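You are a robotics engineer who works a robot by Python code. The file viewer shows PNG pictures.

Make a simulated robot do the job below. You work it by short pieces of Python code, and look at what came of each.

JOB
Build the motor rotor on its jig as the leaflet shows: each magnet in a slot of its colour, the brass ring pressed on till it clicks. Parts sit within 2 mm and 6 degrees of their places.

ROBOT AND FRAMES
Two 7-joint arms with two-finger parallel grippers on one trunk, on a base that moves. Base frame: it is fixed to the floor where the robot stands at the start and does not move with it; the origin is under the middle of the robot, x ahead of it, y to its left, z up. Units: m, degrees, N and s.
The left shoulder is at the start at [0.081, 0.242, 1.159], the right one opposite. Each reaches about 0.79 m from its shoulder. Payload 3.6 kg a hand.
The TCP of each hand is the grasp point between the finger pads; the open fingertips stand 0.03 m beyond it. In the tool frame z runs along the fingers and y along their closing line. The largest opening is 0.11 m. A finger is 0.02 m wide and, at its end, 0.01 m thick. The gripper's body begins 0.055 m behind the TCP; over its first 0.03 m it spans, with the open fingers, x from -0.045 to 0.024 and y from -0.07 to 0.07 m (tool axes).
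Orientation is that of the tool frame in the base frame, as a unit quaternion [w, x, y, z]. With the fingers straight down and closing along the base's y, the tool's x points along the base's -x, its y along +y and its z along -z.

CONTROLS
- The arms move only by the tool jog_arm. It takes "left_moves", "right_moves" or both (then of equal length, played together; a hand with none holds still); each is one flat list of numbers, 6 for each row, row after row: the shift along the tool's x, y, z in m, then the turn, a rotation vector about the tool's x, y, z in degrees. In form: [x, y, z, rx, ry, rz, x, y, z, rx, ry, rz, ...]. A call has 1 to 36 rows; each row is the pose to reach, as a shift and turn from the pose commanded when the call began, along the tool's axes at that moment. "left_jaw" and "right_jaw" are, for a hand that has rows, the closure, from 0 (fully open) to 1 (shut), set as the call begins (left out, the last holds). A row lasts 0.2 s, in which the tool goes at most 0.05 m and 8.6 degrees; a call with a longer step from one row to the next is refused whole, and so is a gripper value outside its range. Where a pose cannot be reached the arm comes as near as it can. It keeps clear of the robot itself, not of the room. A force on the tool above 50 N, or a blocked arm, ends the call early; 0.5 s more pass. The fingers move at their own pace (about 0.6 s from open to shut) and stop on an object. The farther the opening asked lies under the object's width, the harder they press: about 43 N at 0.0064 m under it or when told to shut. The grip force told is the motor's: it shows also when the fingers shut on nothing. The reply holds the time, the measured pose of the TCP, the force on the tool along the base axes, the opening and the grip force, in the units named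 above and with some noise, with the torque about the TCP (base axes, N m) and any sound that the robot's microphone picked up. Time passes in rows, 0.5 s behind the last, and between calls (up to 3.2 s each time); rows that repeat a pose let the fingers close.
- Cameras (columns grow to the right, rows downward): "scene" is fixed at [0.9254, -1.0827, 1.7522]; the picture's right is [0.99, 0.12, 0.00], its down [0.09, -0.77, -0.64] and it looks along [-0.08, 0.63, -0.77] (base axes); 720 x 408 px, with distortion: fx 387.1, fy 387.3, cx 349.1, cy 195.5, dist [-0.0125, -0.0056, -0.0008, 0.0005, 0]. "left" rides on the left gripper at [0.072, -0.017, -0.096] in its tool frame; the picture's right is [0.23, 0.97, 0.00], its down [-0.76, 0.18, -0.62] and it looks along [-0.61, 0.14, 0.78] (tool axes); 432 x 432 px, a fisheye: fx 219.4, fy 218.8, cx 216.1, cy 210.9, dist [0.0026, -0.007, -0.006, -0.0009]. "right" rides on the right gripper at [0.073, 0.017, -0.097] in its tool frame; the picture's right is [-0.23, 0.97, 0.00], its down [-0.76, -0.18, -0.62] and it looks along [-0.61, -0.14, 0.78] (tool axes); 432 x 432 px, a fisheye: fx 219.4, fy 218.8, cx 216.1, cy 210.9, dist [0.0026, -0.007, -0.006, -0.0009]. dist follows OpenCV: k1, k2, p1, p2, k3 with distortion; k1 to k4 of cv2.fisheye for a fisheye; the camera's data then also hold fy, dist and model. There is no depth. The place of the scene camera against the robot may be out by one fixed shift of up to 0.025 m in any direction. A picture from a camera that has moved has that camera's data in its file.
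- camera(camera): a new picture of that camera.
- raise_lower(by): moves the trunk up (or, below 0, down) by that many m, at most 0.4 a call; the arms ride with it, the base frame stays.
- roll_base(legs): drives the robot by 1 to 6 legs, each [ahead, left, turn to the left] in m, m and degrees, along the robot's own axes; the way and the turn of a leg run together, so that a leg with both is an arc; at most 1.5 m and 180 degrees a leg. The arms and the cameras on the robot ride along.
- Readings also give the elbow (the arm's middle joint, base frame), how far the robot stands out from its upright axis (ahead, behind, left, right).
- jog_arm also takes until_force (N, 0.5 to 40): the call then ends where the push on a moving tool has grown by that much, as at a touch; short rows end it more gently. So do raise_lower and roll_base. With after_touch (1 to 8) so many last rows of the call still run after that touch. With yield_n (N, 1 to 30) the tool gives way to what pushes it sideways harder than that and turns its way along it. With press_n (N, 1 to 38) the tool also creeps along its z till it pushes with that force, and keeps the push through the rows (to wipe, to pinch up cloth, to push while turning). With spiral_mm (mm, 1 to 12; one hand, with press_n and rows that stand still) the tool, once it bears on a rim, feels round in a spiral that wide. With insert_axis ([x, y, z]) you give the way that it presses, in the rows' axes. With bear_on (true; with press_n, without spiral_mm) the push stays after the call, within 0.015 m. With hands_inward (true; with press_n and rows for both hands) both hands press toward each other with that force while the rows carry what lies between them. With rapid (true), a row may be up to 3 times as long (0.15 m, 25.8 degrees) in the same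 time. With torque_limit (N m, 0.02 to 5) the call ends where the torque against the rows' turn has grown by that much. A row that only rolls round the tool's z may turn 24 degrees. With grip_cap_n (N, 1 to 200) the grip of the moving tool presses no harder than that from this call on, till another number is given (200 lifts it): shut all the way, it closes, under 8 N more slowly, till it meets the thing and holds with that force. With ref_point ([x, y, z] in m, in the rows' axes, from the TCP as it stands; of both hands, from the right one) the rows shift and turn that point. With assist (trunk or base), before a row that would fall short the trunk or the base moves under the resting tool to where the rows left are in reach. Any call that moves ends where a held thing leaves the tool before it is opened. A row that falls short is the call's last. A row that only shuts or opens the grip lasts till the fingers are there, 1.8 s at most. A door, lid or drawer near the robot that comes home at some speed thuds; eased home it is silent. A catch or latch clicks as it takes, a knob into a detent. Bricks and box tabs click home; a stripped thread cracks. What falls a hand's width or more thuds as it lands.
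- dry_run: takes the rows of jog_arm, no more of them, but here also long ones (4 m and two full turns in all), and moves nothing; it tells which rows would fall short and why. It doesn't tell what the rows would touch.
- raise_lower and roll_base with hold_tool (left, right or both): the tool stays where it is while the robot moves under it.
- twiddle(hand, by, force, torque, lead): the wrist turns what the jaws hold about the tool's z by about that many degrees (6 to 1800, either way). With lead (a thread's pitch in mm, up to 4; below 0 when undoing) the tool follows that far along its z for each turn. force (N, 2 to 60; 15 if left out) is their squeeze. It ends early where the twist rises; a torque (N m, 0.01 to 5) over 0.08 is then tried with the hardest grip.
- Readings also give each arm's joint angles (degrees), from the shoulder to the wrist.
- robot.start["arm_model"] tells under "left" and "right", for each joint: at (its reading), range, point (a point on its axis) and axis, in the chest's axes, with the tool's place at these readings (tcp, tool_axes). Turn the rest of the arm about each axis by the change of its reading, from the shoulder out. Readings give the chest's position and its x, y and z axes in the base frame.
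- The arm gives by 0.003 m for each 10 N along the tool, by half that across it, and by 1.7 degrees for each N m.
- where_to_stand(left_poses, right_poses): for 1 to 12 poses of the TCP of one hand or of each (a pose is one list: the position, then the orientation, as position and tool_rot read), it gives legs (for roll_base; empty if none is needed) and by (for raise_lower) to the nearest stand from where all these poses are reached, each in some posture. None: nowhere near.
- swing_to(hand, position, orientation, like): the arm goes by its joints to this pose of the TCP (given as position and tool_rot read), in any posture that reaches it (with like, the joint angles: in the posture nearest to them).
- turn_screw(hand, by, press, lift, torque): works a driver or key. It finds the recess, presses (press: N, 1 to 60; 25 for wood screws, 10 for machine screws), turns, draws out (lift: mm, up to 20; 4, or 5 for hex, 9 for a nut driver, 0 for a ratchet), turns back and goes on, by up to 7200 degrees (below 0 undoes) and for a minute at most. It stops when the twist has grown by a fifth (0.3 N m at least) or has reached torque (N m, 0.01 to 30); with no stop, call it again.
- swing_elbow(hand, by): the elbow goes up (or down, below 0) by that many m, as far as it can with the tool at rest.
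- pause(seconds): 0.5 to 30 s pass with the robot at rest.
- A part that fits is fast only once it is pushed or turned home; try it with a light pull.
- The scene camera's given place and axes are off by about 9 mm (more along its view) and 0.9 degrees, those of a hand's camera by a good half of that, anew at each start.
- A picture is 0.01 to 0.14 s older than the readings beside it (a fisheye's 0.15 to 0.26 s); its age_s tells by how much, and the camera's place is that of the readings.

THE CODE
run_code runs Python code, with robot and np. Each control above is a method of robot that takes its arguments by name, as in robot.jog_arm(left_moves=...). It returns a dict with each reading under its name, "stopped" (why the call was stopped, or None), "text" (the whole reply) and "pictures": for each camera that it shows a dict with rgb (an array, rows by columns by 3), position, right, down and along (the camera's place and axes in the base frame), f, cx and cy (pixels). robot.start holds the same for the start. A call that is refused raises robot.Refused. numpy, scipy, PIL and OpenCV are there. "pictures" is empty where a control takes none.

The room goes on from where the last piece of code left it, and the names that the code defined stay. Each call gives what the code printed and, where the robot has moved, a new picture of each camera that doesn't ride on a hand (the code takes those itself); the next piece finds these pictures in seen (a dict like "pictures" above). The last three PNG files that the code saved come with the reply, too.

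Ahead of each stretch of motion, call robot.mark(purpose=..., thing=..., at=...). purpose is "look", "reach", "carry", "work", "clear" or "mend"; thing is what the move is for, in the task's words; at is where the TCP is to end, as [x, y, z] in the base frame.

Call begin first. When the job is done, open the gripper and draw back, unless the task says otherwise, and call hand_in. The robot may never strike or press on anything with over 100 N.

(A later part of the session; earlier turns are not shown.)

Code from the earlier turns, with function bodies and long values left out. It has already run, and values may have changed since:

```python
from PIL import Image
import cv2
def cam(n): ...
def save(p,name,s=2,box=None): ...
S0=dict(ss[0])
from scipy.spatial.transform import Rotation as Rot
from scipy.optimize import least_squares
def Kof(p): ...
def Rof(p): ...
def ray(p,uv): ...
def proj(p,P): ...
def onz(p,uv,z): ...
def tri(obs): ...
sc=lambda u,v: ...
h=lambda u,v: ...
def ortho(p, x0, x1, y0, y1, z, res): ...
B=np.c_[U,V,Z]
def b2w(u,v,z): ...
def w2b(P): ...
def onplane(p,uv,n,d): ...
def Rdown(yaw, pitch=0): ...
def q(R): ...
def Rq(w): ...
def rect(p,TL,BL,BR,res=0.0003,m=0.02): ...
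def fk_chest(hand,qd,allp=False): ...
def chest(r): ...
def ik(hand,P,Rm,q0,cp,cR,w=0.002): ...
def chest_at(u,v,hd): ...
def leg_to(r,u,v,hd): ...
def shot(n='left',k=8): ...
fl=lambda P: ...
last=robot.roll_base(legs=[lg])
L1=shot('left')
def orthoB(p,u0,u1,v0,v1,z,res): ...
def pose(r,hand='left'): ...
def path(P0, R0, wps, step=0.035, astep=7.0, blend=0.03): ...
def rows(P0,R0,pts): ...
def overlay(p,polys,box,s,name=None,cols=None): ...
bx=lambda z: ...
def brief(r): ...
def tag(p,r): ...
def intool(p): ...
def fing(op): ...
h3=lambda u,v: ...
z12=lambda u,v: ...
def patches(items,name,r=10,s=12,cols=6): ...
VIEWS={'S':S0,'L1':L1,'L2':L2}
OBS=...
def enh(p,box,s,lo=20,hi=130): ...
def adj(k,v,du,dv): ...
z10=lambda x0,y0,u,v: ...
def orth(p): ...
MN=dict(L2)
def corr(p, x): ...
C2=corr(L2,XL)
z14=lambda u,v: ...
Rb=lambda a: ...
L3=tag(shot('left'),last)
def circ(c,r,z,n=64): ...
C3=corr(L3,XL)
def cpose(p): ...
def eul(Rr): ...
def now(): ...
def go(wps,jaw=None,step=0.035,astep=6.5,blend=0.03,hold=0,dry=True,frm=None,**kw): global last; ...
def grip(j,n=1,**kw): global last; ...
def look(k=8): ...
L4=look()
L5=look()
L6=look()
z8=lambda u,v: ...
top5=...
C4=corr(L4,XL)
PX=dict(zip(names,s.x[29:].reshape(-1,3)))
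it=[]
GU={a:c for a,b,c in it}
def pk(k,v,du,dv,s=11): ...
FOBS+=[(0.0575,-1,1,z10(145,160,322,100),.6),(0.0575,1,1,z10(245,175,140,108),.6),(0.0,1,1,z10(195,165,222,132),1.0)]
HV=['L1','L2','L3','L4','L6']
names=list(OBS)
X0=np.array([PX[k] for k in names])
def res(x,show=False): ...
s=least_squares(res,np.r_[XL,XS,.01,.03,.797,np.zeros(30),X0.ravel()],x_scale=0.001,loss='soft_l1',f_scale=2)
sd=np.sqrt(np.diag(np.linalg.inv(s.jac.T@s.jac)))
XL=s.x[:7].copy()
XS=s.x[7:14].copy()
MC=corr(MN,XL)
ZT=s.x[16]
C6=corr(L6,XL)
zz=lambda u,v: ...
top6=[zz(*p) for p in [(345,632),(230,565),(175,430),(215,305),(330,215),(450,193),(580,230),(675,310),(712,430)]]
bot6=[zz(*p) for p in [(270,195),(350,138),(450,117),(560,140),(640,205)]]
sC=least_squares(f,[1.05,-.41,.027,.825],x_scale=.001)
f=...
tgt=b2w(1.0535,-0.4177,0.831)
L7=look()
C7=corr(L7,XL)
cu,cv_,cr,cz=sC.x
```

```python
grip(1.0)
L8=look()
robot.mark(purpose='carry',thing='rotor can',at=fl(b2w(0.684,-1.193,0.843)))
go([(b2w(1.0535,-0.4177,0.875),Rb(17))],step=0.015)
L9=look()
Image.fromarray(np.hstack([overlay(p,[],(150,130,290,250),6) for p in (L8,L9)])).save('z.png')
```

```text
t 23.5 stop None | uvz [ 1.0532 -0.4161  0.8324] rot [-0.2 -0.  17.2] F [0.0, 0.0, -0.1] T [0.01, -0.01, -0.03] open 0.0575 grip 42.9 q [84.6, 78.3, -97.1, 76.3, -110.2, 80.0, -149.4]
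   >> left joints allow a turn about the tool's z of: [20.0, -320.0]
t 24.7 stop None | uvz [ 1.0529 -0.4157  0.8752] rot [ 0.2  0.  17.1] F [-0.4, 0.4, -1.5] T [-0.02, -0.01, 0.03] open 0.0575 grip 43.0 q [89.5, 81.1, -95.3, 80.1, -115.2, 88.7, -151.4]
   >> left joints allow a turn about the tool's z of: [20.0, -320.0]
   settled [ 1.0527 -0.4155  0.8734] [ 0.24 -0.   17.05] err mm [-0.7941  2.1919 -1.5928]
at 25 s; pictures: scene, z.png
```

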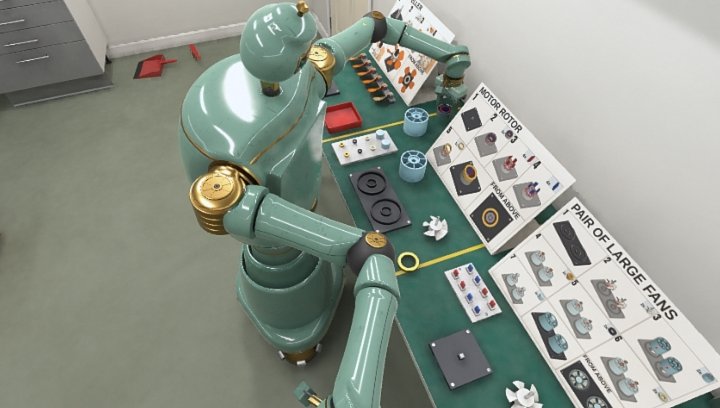

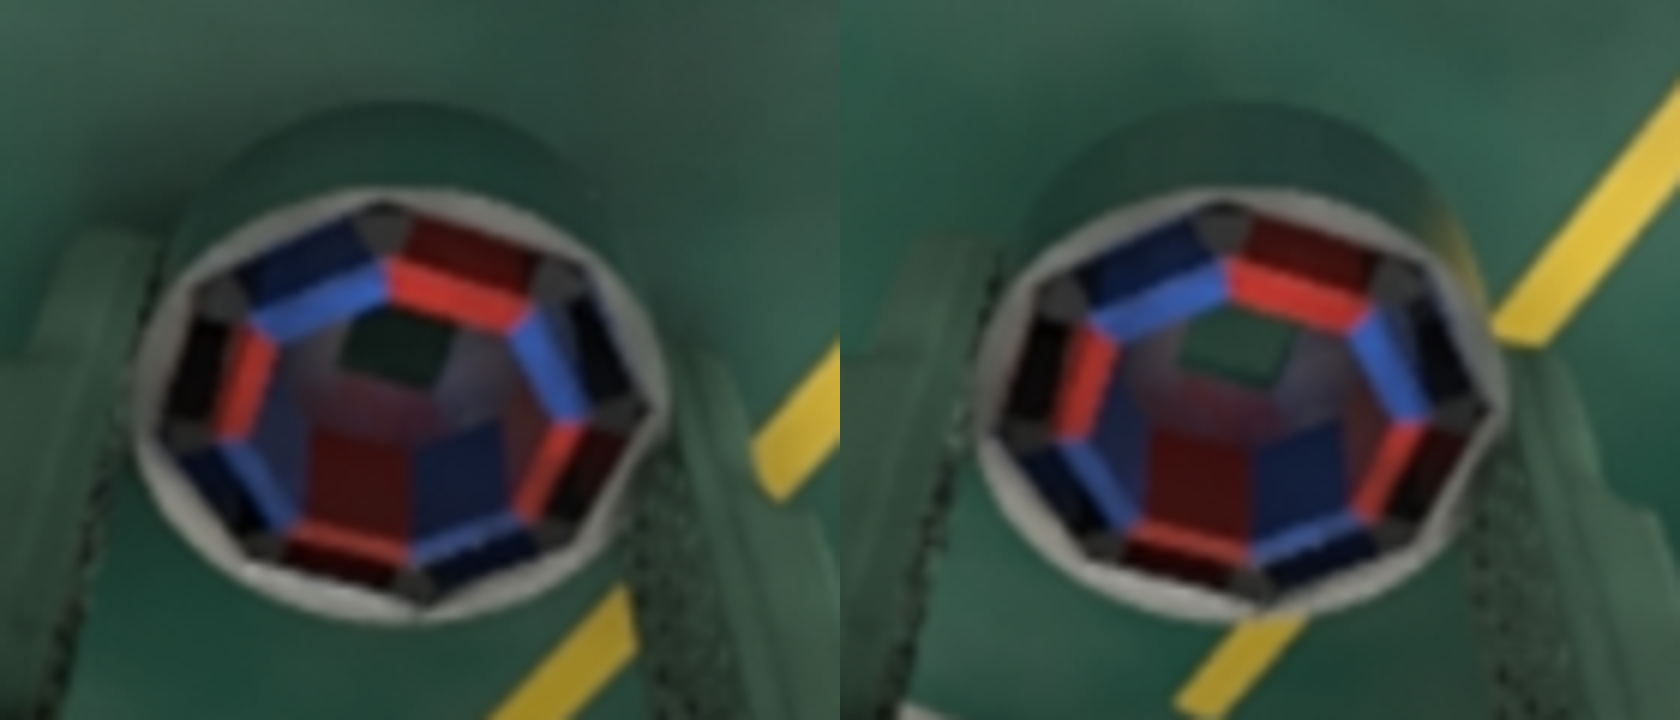

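```python
def shift(a,b,box):
    A=cv2.cvtColor(a['f32'],cv2.COLOR_RGB2GRAY)[box[1]:box[3],box[0]:box[2]];Bq=cv2.cvtColor(b['f32'],cv2.COLOR_RGB2GRAY)[box[1]:box[3],box[0]:box[2]]
    cc,W=cv2.findTransformECC(A,Bq,np.eye(2,3,dtype=np.float32),cv2.MOTION_TRANSLATION,(3,100,1e-6),None,3);return W[:,2],round(cc,4)
for p in (L4,L5,L7,L8,L9): print(w2b(p['tcp']),eul(p['R']),w2b(p['read'][0]),eul(p['read'][1]))
print(shift(L4,L5,(20,60,80,120)),shift(L7,L8,(290,40,380,130)),shift(L8,L9,(185,165,250,225)))
go([(b2w(1.05,-0.419,0.955),Rb(17)),(b2w(0.87,-0.47,0.96),Rb(8)),(b2w(0.665,-0.85,0.945),Rb(-33.6))],step=0.03,blend=0.04,frm=pose(last))
L10=look();save(L10,'l.png',2);print(shift(L8,L10,(185,165,250,225)))
print(leg_to(last,0.27,-1.15,21.3),last['stands out'])
```

```text
[ 1.1078 -0.4047  0.834 ] [-0.12  0.01 16.85] [ 1.1077 -0.4043  0.8349] [-0.24  0.1  16.88]
[ 1.1082 -0.4059  0.8346] [-0.13  0.05 16.92] [ 1.1078 -0.404   0.8353] [-0.25  0.21 16.88]
[ 1.0536 -0.4188  0.8313] [-0.29 -0.13 17.13] [ 1.0533 -0.4165  0.8321] [-0.33 -0.14 17.24]
[ 1.0537 -0.4184  0.8316] [-0.26 -0.08 17.15] [ 1.0532 -0.4161  0.8324] [-0.23 -0.02 17.24]
[ 1.0527 -0.4155  0.8734] [ 0.24 -0.   17.05] [ 1.0529 -0.4157  0.8752] [ 0.23  0.02 17.13]
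(array([ 0.0027, -0.2852], dtype=float32), 0.9957) (array([3.3164, 0.683 ], dtype=float32), 0.9836) (array([-0.0492,  0.0173], dtype=float32), 0.9678)
t 31.1 stop None | uvz [ 0.6639 -0.8489  0.9451] rot [ -0.   -0.2 -33.9] F [0.3, 0.1, -1.4] T [-0.02, -0.01, 0.01] open 0.0575 grip 42.5 q [99.8, 13.8, -94.3, 108.0, -123.9, 103.7, -113.6]
   >> left joints allow a turn about the tool's z of: [60.0, -310.0]
   settled [ 0.6645 -0.8506  0.9452] [ -0.    -0.12 -33.97] err mm [-0.4543 -0.56    0.2168]
(array([-0.0563,  0.2366], dtype=float32), 0.8551)
[0.13471182679706656, -0.5495596480500726, 33.6] [0.508, 0.282, 0.341, 0.586]
at 31 s; pictures: scene, l.png
```

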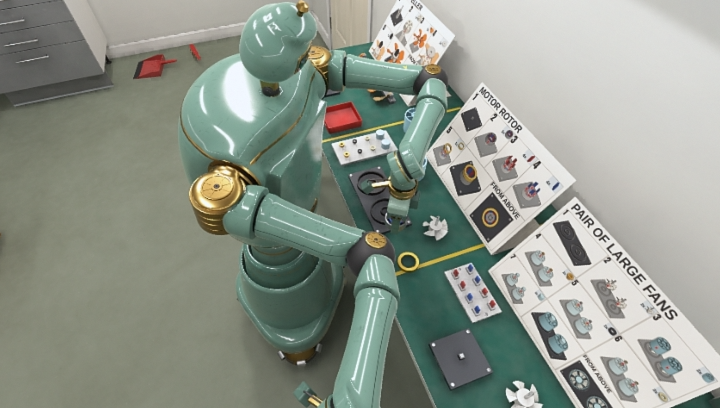

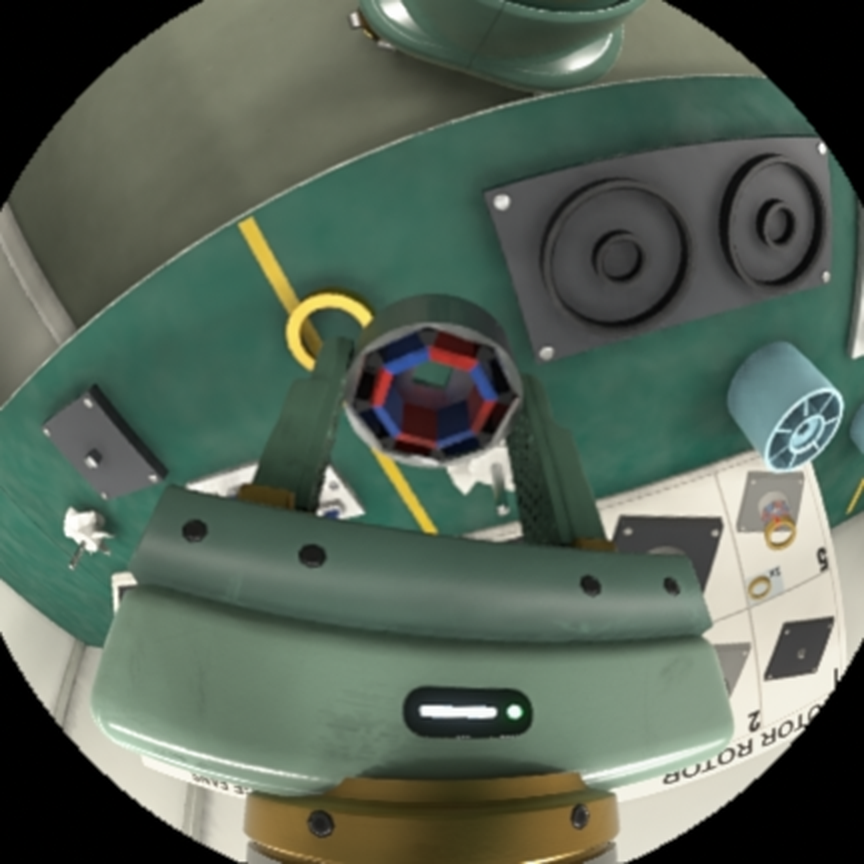

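```python
last=robot.roll_base(legs=[leg_to(last,0.27,-1.15,21.3)]);brief(last)
print(w2b(list(last['robot x, y, heading'][:2])+[0]),last['robot x, y, heading'],w2b(last['right_position']))
L11=look();save(L11,'l.png',3);R2=shot('right');save(R2,'r.png',2)
```

```text
t 34.6 stop None | uvz [ 0.6773 -1.184   0.9445] rot [-0.2 -0.1  0.4] F [0.3, -0.2, -1.7] T [0.03, 0.01, -0.01] open 0.0575 grip 42.4 q [99.7, 13.9, -94.2, 108.1, -123.9, 103.6, -113.5]
[ 0.2774 -1.1563  0.    ] [0.761, -0.9137, 22.0] [ 0.6875 -1.7021  0.9997]
at 35 s; pictures: scene, l.png, r.png
```

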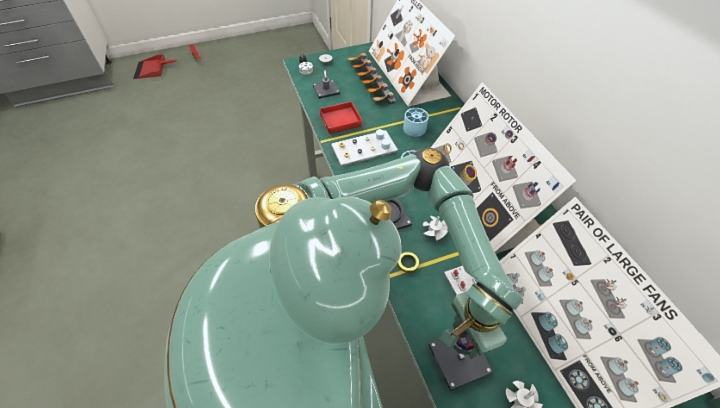

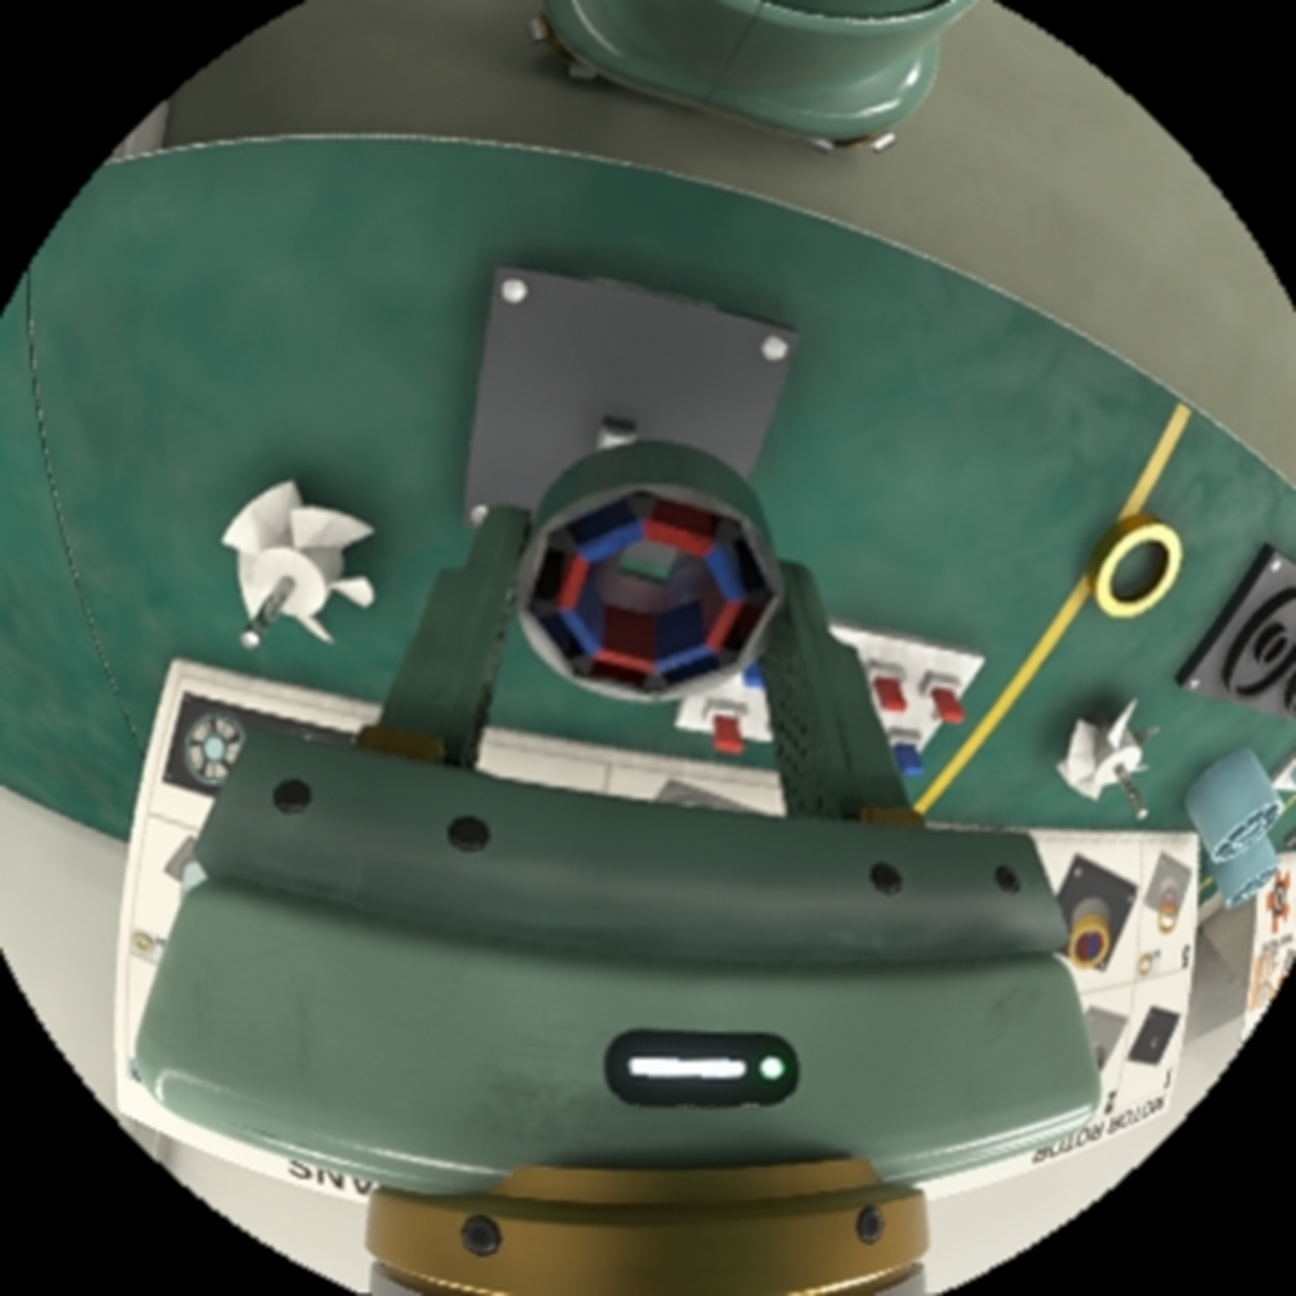

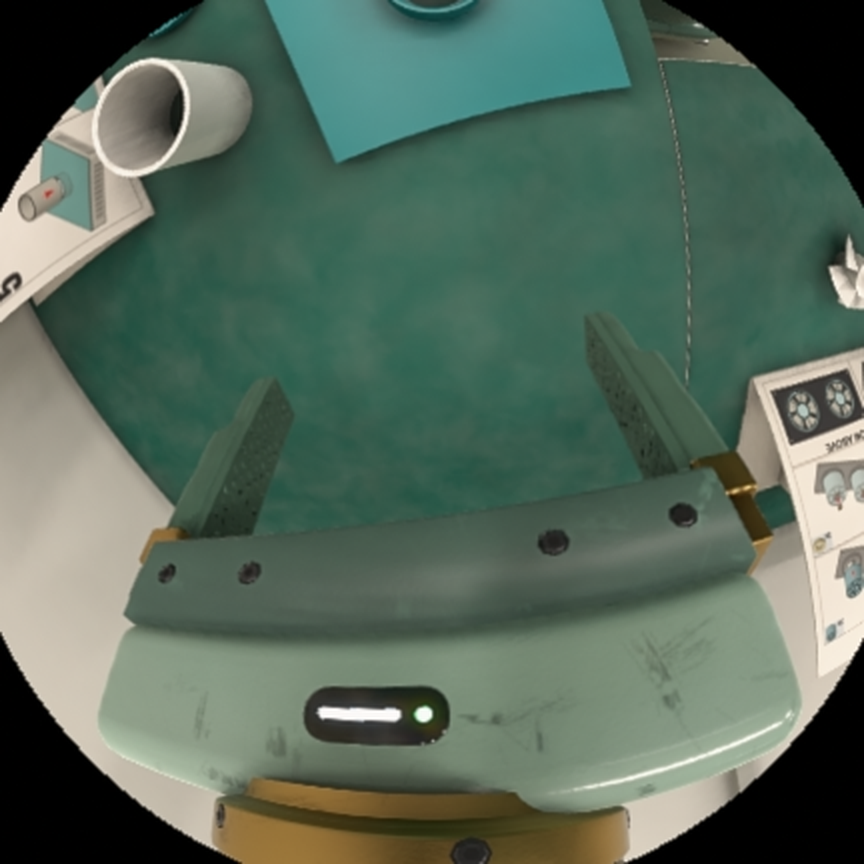

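```python
from scipy.ndimage import map_coordinates, gaussian_filter1d
def edges(p,c,P,T,N,w,sign,search=2.5,half=1.0):
    # P points, T tangents, N 3D direction across the edge; returns measured uv, normal, strength
    uv=proj(c,P);t=proj(c,P+T*1e-4)-uv;t/=np.linalg.norm(t,axis=1)[:,None];n=np.c_[-t[:,1],t[:,0]]
    n*=np.sign(((proj(c,P+N*1e-4)-uv)*n).sum(1))[:,None]
    ss=np.arange(-search-1,search+1.01,0.1);aa=np.linspace(-half,half,5)
    w=np.broadcast_to(np.array(w,float),(len(P),3));sign=np.broadcast_to(sign,(len(P),))
    G=uv[:,None,None,:]+ss[None,:,None,None]*n[:,None,None,:]+aa[None,None,:,None]*t[:,None,None,:]
    prof=sum(map_coordinates(p['f32'][...,k],[G[...,1],G[...,0]],order=3,mode='nearest').mean(2)*w[:,k:k+1] for k in range(3))
    g=gaussian_filter1d(prof,5,axis=1,order=1,mode='nearest')*10
    g=np.where(sign[:,None]==0,np.abs(g),g*sign[:,None])
    i=g[:,10:-10].argmax(1)+10;ar=np.arange(len(P))
    a,b,cc=g[ar,i-1],g[ar,i],g[ar,i+1];ok=(b>=a)&(b>=cc)
    d=ss[i]+0.1*np.clip(0.5*(a-cc)/np.minimum(a-2*b+cc,-1e-9),-1,1)
    return uv+n*d[:,None],n,b*ok
RED=[1,-.5,-.0];BLU=[-.2,0,1];GR=[.4,.3,.3]
def can_model(g):
    # g: a1, a3, R, dz(inner wall top rel. rim); object z up, origin at the rim's centre
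    a1,a3,Rr,dz=g;o=[]
    for k in range(8):
        a=k*np.pi/4;e=np.array([np.cos(a),np.sin(a),0]);t=np.array([-e[1],e[0],0])
        for s_ in(-.003,0,.003): o.append((e*a1+t*s_+[0,0,dz],t,e,RED if k%2==0 else BLU,1,0))
        for s_ in(-.005,-.0017,.0017,.005): o.append((e*a3+t*s_,t,e,[0,1,0],1,1))
        a+=np.pi/8;e=np.array([np.cos(a),np.sin(a),0]);t=np.array([-e[1],e[0],0])
        o.append((e*(a1+.0016)/np.cos(np.pi/8)+[0,0,dz],e,t,[1,0,-1],-1 if k%2==0 else 1,2))
    for k in range(8):
      for da in(-12,-4,4,12):
        a=np.radians(k*45+da);e=np.array([np.cos(a),np.sin(a),0]);t=np.array([-e[1],e[0],0]);o.append((e*Rr,t,e,[1.3,-.8,0.0],-1,3))
    return [np.array([x[i] for x in o]) for i in range(6)]
CG=np.array([.0141,.0252,.02875,0])
def canR(x,base): return Rot.from_rotvec(x[3:6])*base
def can_meas(p,c,x,base,g,search=2.0,mask=None):
    P,T,N,w,sg,kind=can_model(g);Rr=canR(x,base)
    m=edges(p,c,x[:3]+Rr.apply(P),Rr.apply(T),Rr.apply(N),w,sg,search)
    return m[0],m[1],np.clip(m[2]/12,0,1)*(m[2]>2.5)*(1 if mask is None else mask(x[:3]+Rr.apply(P)))
def can_res(c,x,base,g,m):
    P=can_model(g)[0];return ((proj(c,x[:3]+canR(x,base).apply(P))-m[0])*m[1]).sum(1)*m[2]
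baseT=Rot.from_euler('y',180,degrees=True)
x=np.r_[0.001,0,.014,0,0,0];g=CG.copy()
for it_ in range(4):
    ms=[can_meas(p,MC,x,baseT,g,2.5 if it_<2 else 1.5) for p in (L8,L9,L10,L11)]
    f=lambda y:np.concatenate([can_res(MC,y[:6],baseT,[y[6],y[7],.02875,y[8]],m) for m in ms])
    sc_=least_squares(f,np.r_[x,g[0],g[1],g[3]],x_scale=.001,loss='soft_l1',f_scale=.3);x=sc_.x[:6];g=np.r_[sc_.x[6:8],.02875,sc_.x[8]]
    print(x[:3]*1000,np.degrees(x[3:]),g*1000,sc_.fun.std())
CANT=x.copy();CG=g.copy()
def octa(a,z=0): an=np.radians(np.arange(9)*45+22.5);return np.c_[a/np.cos(np.pi/8)*np.cos(an),a/np.cos(np.pi/8)*np.sin(an),np.full(9,z)]
def can_polys(x,base,g): return [x[:3]+canR(x,base).apply(P) for P in (octa(g[0],g[3]),octa(g[1]),circ((0,0),g[2],0))]
def withimg(c,p): o=dict(c);o['rgb']=p['rgb'];o['f32']=p['f32'];return o
_=overlay(withimg(MC,L9),can_polys(x,baseT,g)+[x[:3]+canR(x,baseT).apply(circ((0,0),g[2],-.02))],(160,135,275,245),11,'z.png')
C11=corr(L11,XL)
Image.fromarray(orthoB(C11,0.6,0.88,-1.3,-0.86,0.808,0.0003)).save('o.png')
save(L10,'z2.png',12,(15,180,95,260))
```

```text
[ 1.4249  0.1241 13.3521] [ 1.0142 -1.024   5.8458] [15.1658 24.868  28.75    0.6787] 0.6341320568302135
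[ 1.3278  0.145  13.3344] [ 0.4614 -0.5903  6.0512] [15.1003 24.6507 28.75    0.6445] 0.5635135420662057
[ 1.4921  0.1259 13.0337] [ 0.1855 -0.4459  5.9465] [15.076  24.5921 28.75    0.565 ] 0.4311538897363428
[ 1.5105  0.1226 12.9933] [ 0.1316 -0.4308  5.9289] [15.0727 24.586  28.75    0.5495] 0.43677357286132823
at 35 s; pictures: z.png, o.png, z2.png
```

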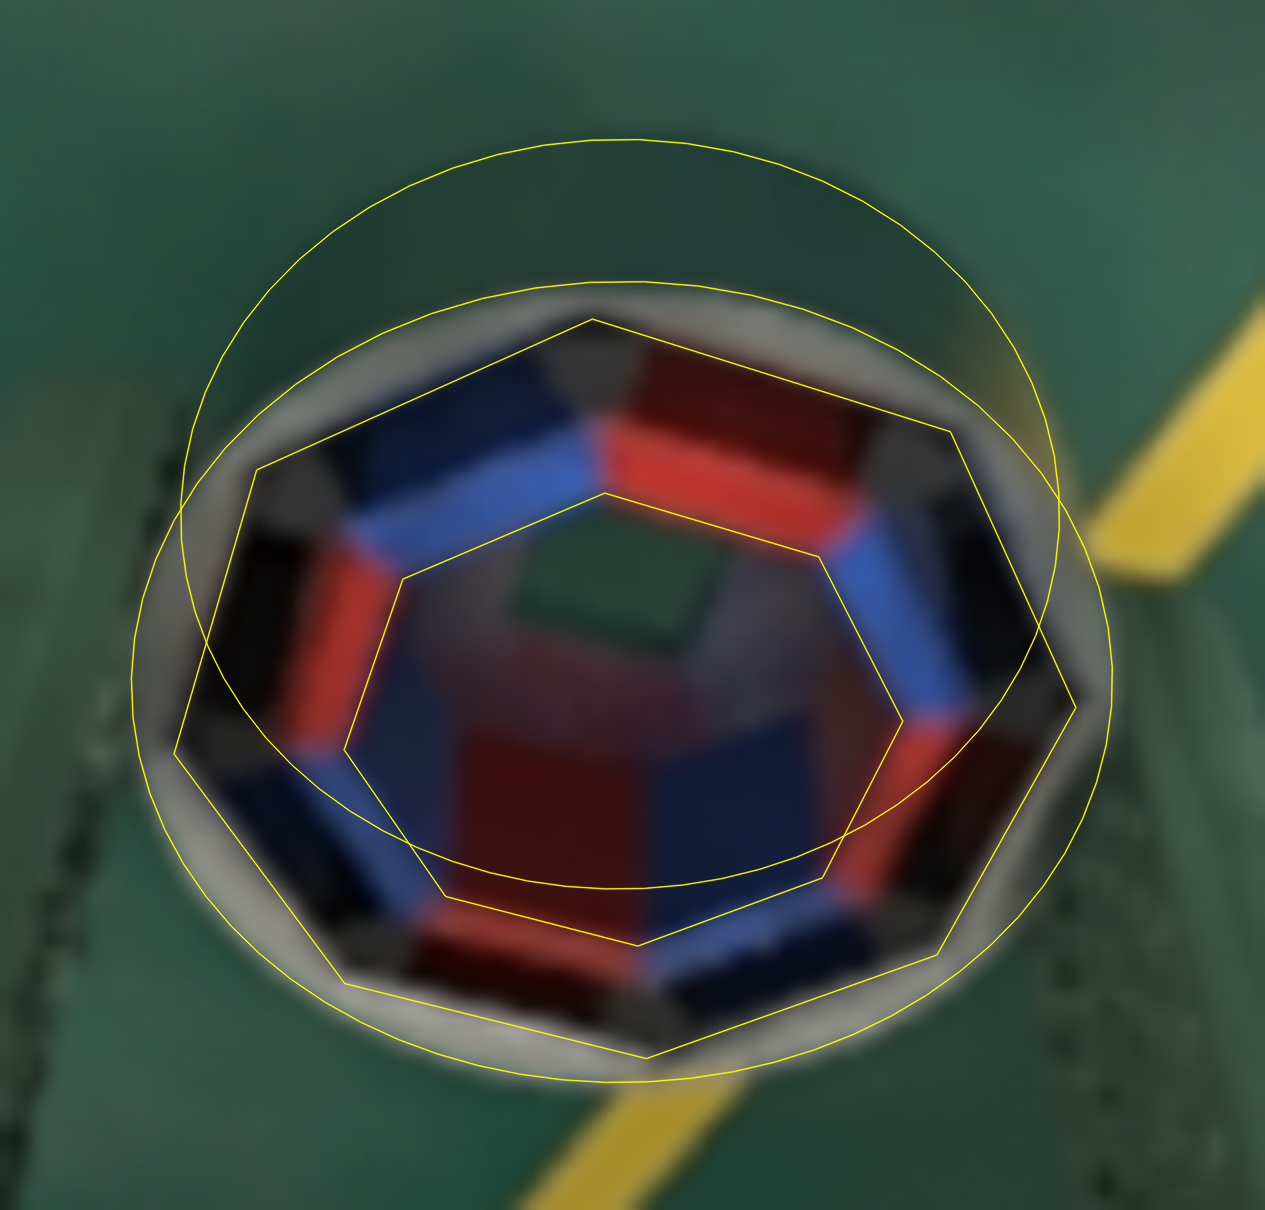

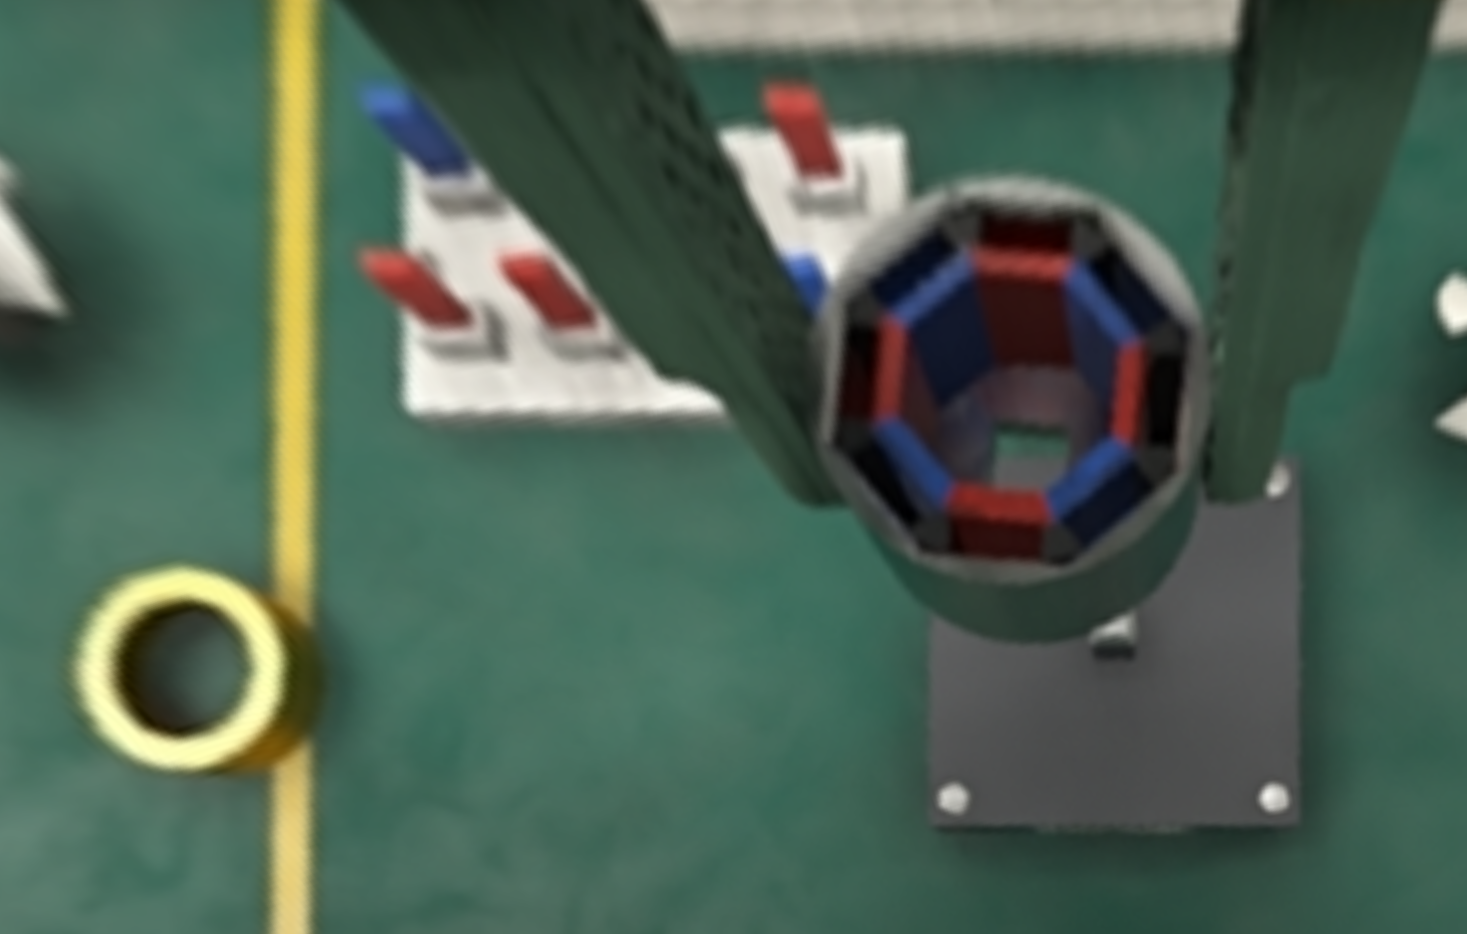

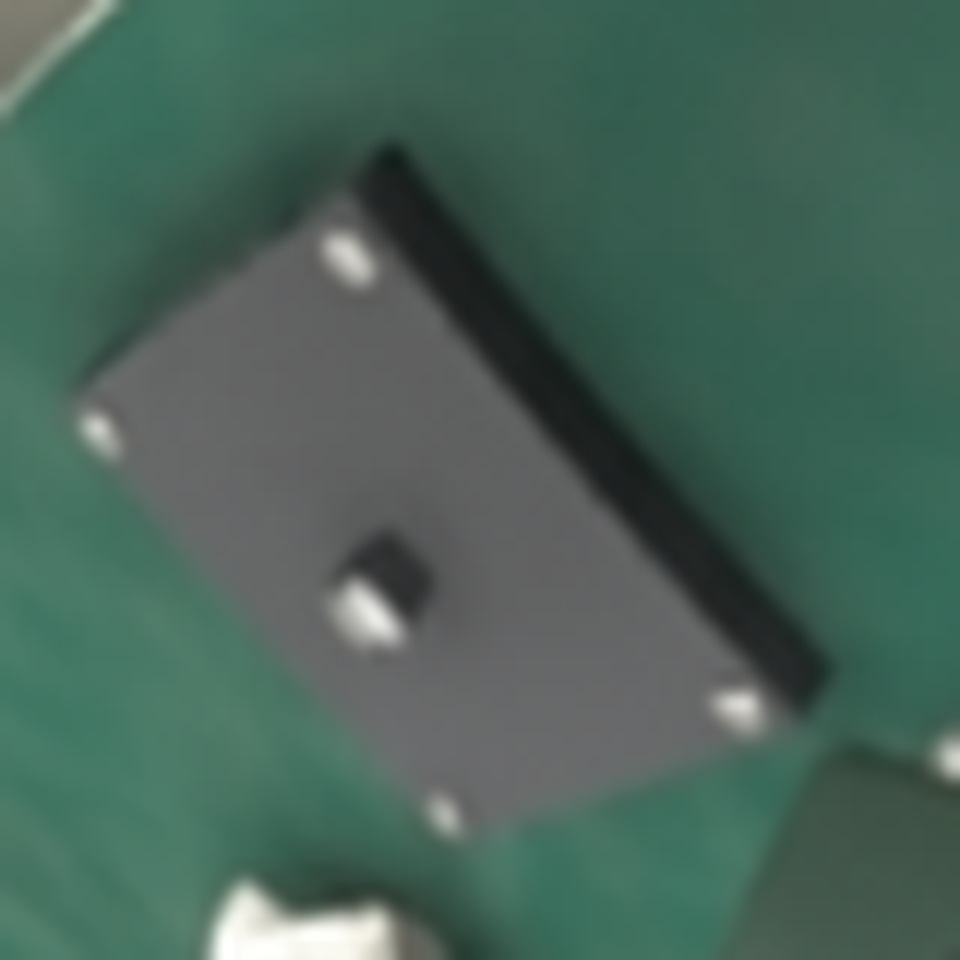

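```python
def est():
    a=now();b=pose(last);return (a[0]+b[0])/2,Rot.concatenate([a[1],b[1]]).mean()
tgt=b2w(0.690,-1.194,0.863)
go([(b2w(0.689,-1.193,0.895),Rb(5.7)),(tgt,Rb(5.7))],step=0.02,frm=est())
L12=look();C12=corr(L12,XL)
def jig_model(hw):
    o=[]
    for k in range(4):
        a=k*np.pi/2;e=np.array([np.cos(a),np.sin(a),0]);t=np.array([-e[1],e[0],0])
        for s_ in np.linspace(-.05,.05,15): o.append((e*hw+t*s_,t,e))
    return [np.array([x[i] for x in o]) for i in range(3)]
def blob(p,uv,r=7):
    for i in range(3):
        x0,y0=int(round(uv[0])),int(round(uv[1]));yy,xx=np.mgrid[y0-r-1:y0+r+2,x0-r-1:x0+r+2]
        a=p['f32'][yy,xx].min(-1);m=np.hypot(xx-uv[0],yy-uv[1])<r
        lo=np.percentile(a[m],15);hi=np.percentile(a[m],92);wt=np.clip((a-lo)/(hi-lo)*3-.6,0,1)*m
        uv=np.array([(xx*wt).sum(),(yy*wt).sum()])/wt.sum()
    return uv
SCR=np.array([b2w(.6885+a*.048,-1.194+b*.048,.81) for a,b in((-1,-1),(-1,1),(1,-1),(1,1))])
for p,c,r in((L11,C11,7),(L12,C12,9)):
    uv=[blob(p,u_,r) for u_ in proj(c,SCR[:2])]
    for z in(.808,.810):
        a=w2b(onz(c,uv,z));d=np.linalg.norm(a[1]-a[0]);print(z,a.mean(0)+[d/2,0,0],d,np.degrees(np.arctan2(a[0,0]-a[1,0],a[1,1]-a[0,1])))
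Pc=L12['tcp']+L12['R'].apply(CANT[:3]+[0,0,.02]);print('can bottom',w2b(Pc),(Rot.from_matrix(B.T)*L12['R']*canR(CANT,baseT)).as_euler('xyz',degrees=True))
save(L12,'l.png',5,(90,60,350,280))
```

```text
t 36.3 stop None | uvz [ 0.6902 -1.192   0.8632] rot [-0.   0.1  5.7] F [0.4, 0.5, -1.8] T [0.0, 0.01, -0.01] open 0.0575 grip 42.9 q [91.1, 11.2, -99.9, 100.4, -129.8, 96.2, -108.3]
   >> left joints allow a turn about the tool's z of: [70.0, -300.0]
   settled [ 0.69   -1.1929  0.8616] [ 0.06 -0.04  5.71] err mm [-0.0384  1.0698 -1.4097]
0.808 [ 0.6888 -1.194   0.808 ] 0.09619936429256995 0.12062042589400787
0.81 [ 0.688 -1.194  0.81 ] 0.09538594172184899 0.12062042589413867
0.808 [ 0.6897 -1.1923  0.808 ] 0.09663653549111574 0.05156653669188858
0.81 [ 0.6886 -1.1927  0.81  ] 0.09537191879791344 0.051566536692038555
can bottom [ 0.6885 -1.1929  0.8286] [-0.0676 -0.4963 -0.2185]
at 36 s; pictures: scene, l.png
```

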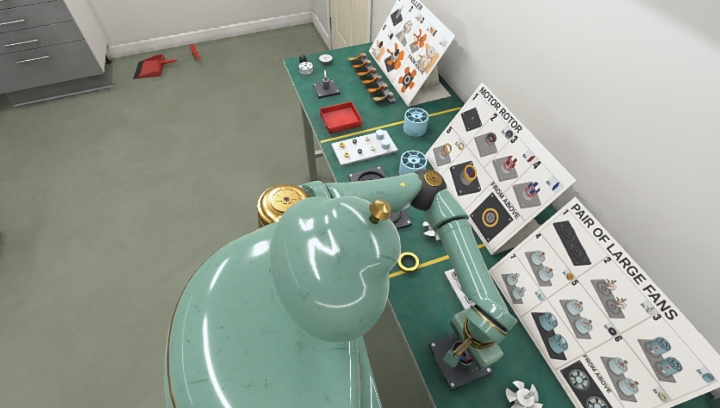

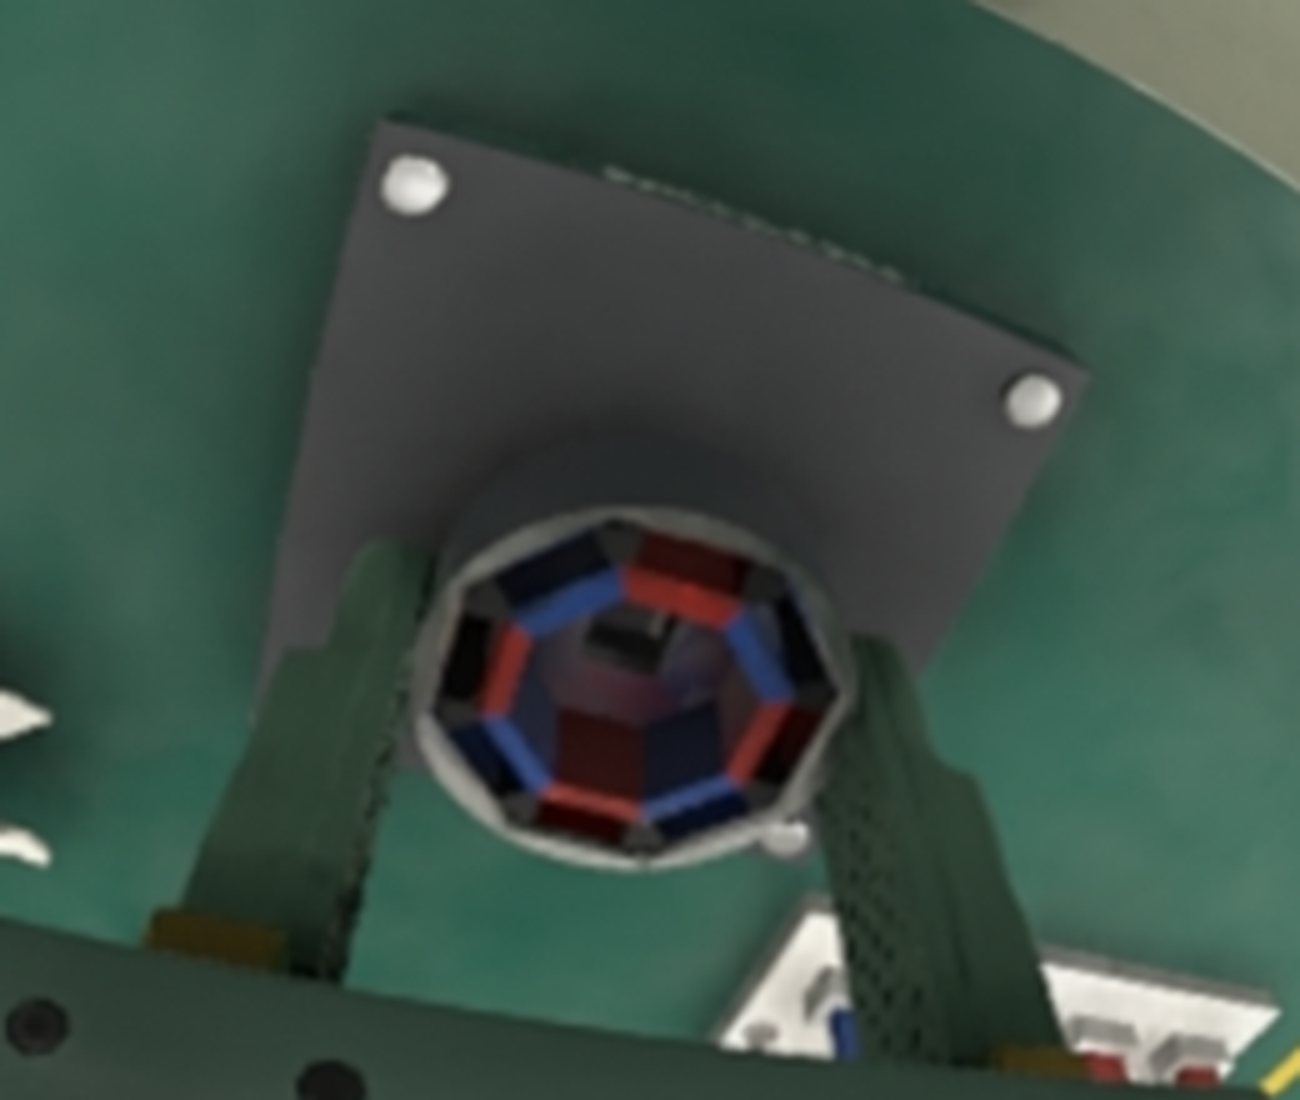

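```python
def rel(ds,jaw=None,yaws=None,**kw):
    # ds: list of cumulative shifts in bench axes from the commanded pose
    global last
    R0=est()[1];rw=[]
    for i,d in enumerate(ds):
        rv=R0.inv().apply([0,0,yaws[i]]) if yaws else [0,0,0]
        rw+=fl(R0.inv().apply(B@np.array(d,float)))+fl(rv)
    if jaw is not None: kw['left_jaw']=jaw
    last=robot.jog_arm(left_moves=rw,**kw);brief(last);return last
robot.mark(purpose='carry',thing='rotor can',at=fl(b2w(0.690,-1.1925,0.842)))
rel([(.0003,.0003,-z) for z in(.004,.008,.012,.015,.018,.020,.0215,.023)],until_force=5)
L13=look();print(w2b(L13['tcp']));save(L13,'l.png',5,(90,60,350,280))
```

```text
t 38.2 stop stopped in row 7 (left hand): the force on the tool changed by as much as was asked; the commanded pose now lies on the row's line, as far along as the tool got | uvz [ 0.6884 -1.193   0.8474] rot [-0.   0.1  5.9] F [-2.2, 0.3, -0.8] T [-0.03, 0.04, -0.03] open 0.0575 grip 42.7 q [89.5, 10.8, -101.0, 99.3, -130.7, 94.6, -107.8]
   >> left joints allow a turn about the tool's z of: [70.0, -300.0]
   >> stopped in row 7 (left hand): the force on the tool changed by as much as was asked; the commanded pose now lies on the row's line, as far along as the tool got
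[ 0.6887 -1.1939  0.8459]
at 38 s; pictures: scene, l.png
```

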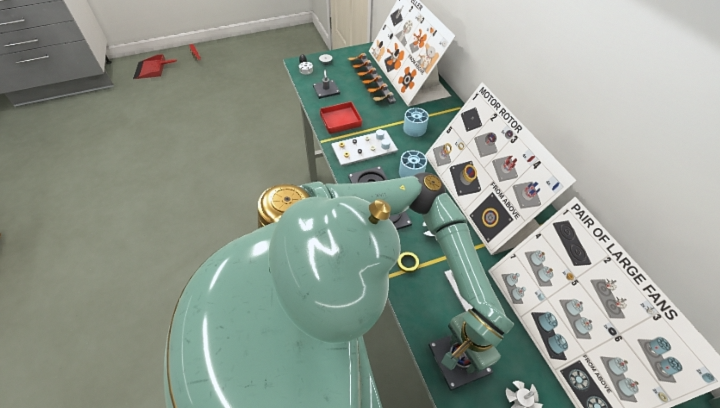

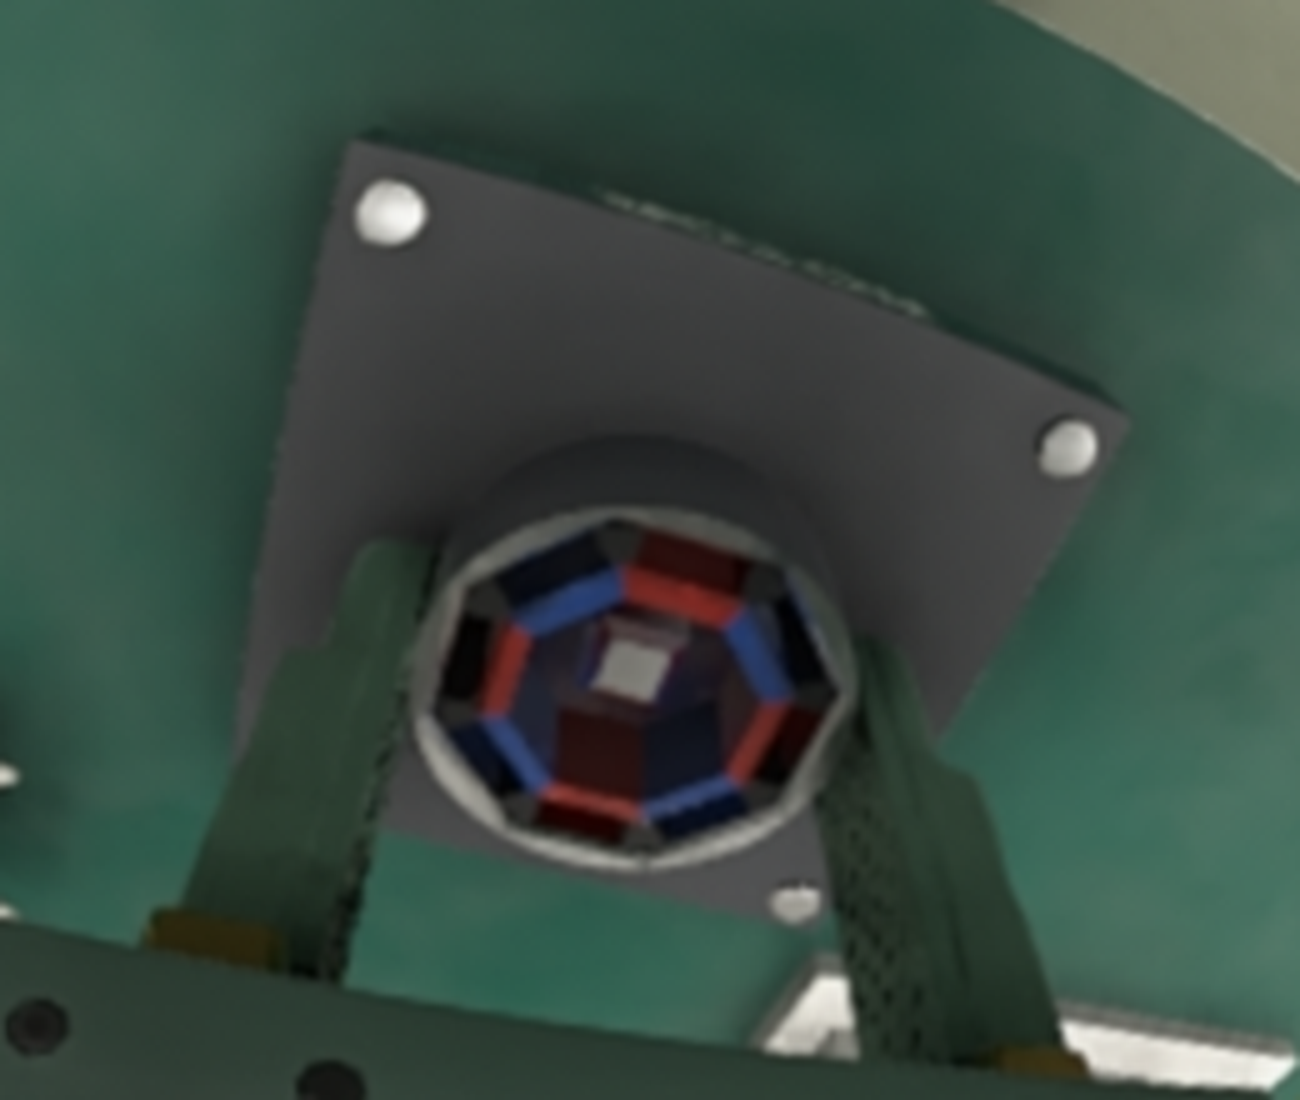

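```python
robot.mark(purpose='work',thing='rotor can',at=fl(b2w(0.688,-1.193,0.843)))
rel([(-.0003,.0002,0)]*2,press_n=10)
L14=look();print(w2b(L14['tcp']));save(L14,'l.png',5,(90,60,350,280));print(shift(L12,L14,(175,160,262,180)))
```

```text
t 38.9 stop None | uvz [ 0.6884 -1.193   0.8472] rot [-0.4  0.1  5.7] F [-2.9, 1.2, 11.5] T [-0.11, 0.04, 0.01] open 0.0575 grip 43.3 q [89.3, 10.9, -101.0, 99.2, -130.7, 94.3, -107.8]
   >> left joints allow a turn about the tool's z of: [70.0, -300.0]
[ 0.6898 -1.1926  0.8453]
(array([ 0.158 , -0.0091], dtype=float32), 0.9736)
at 39 s; pictures: scene, l.png
```

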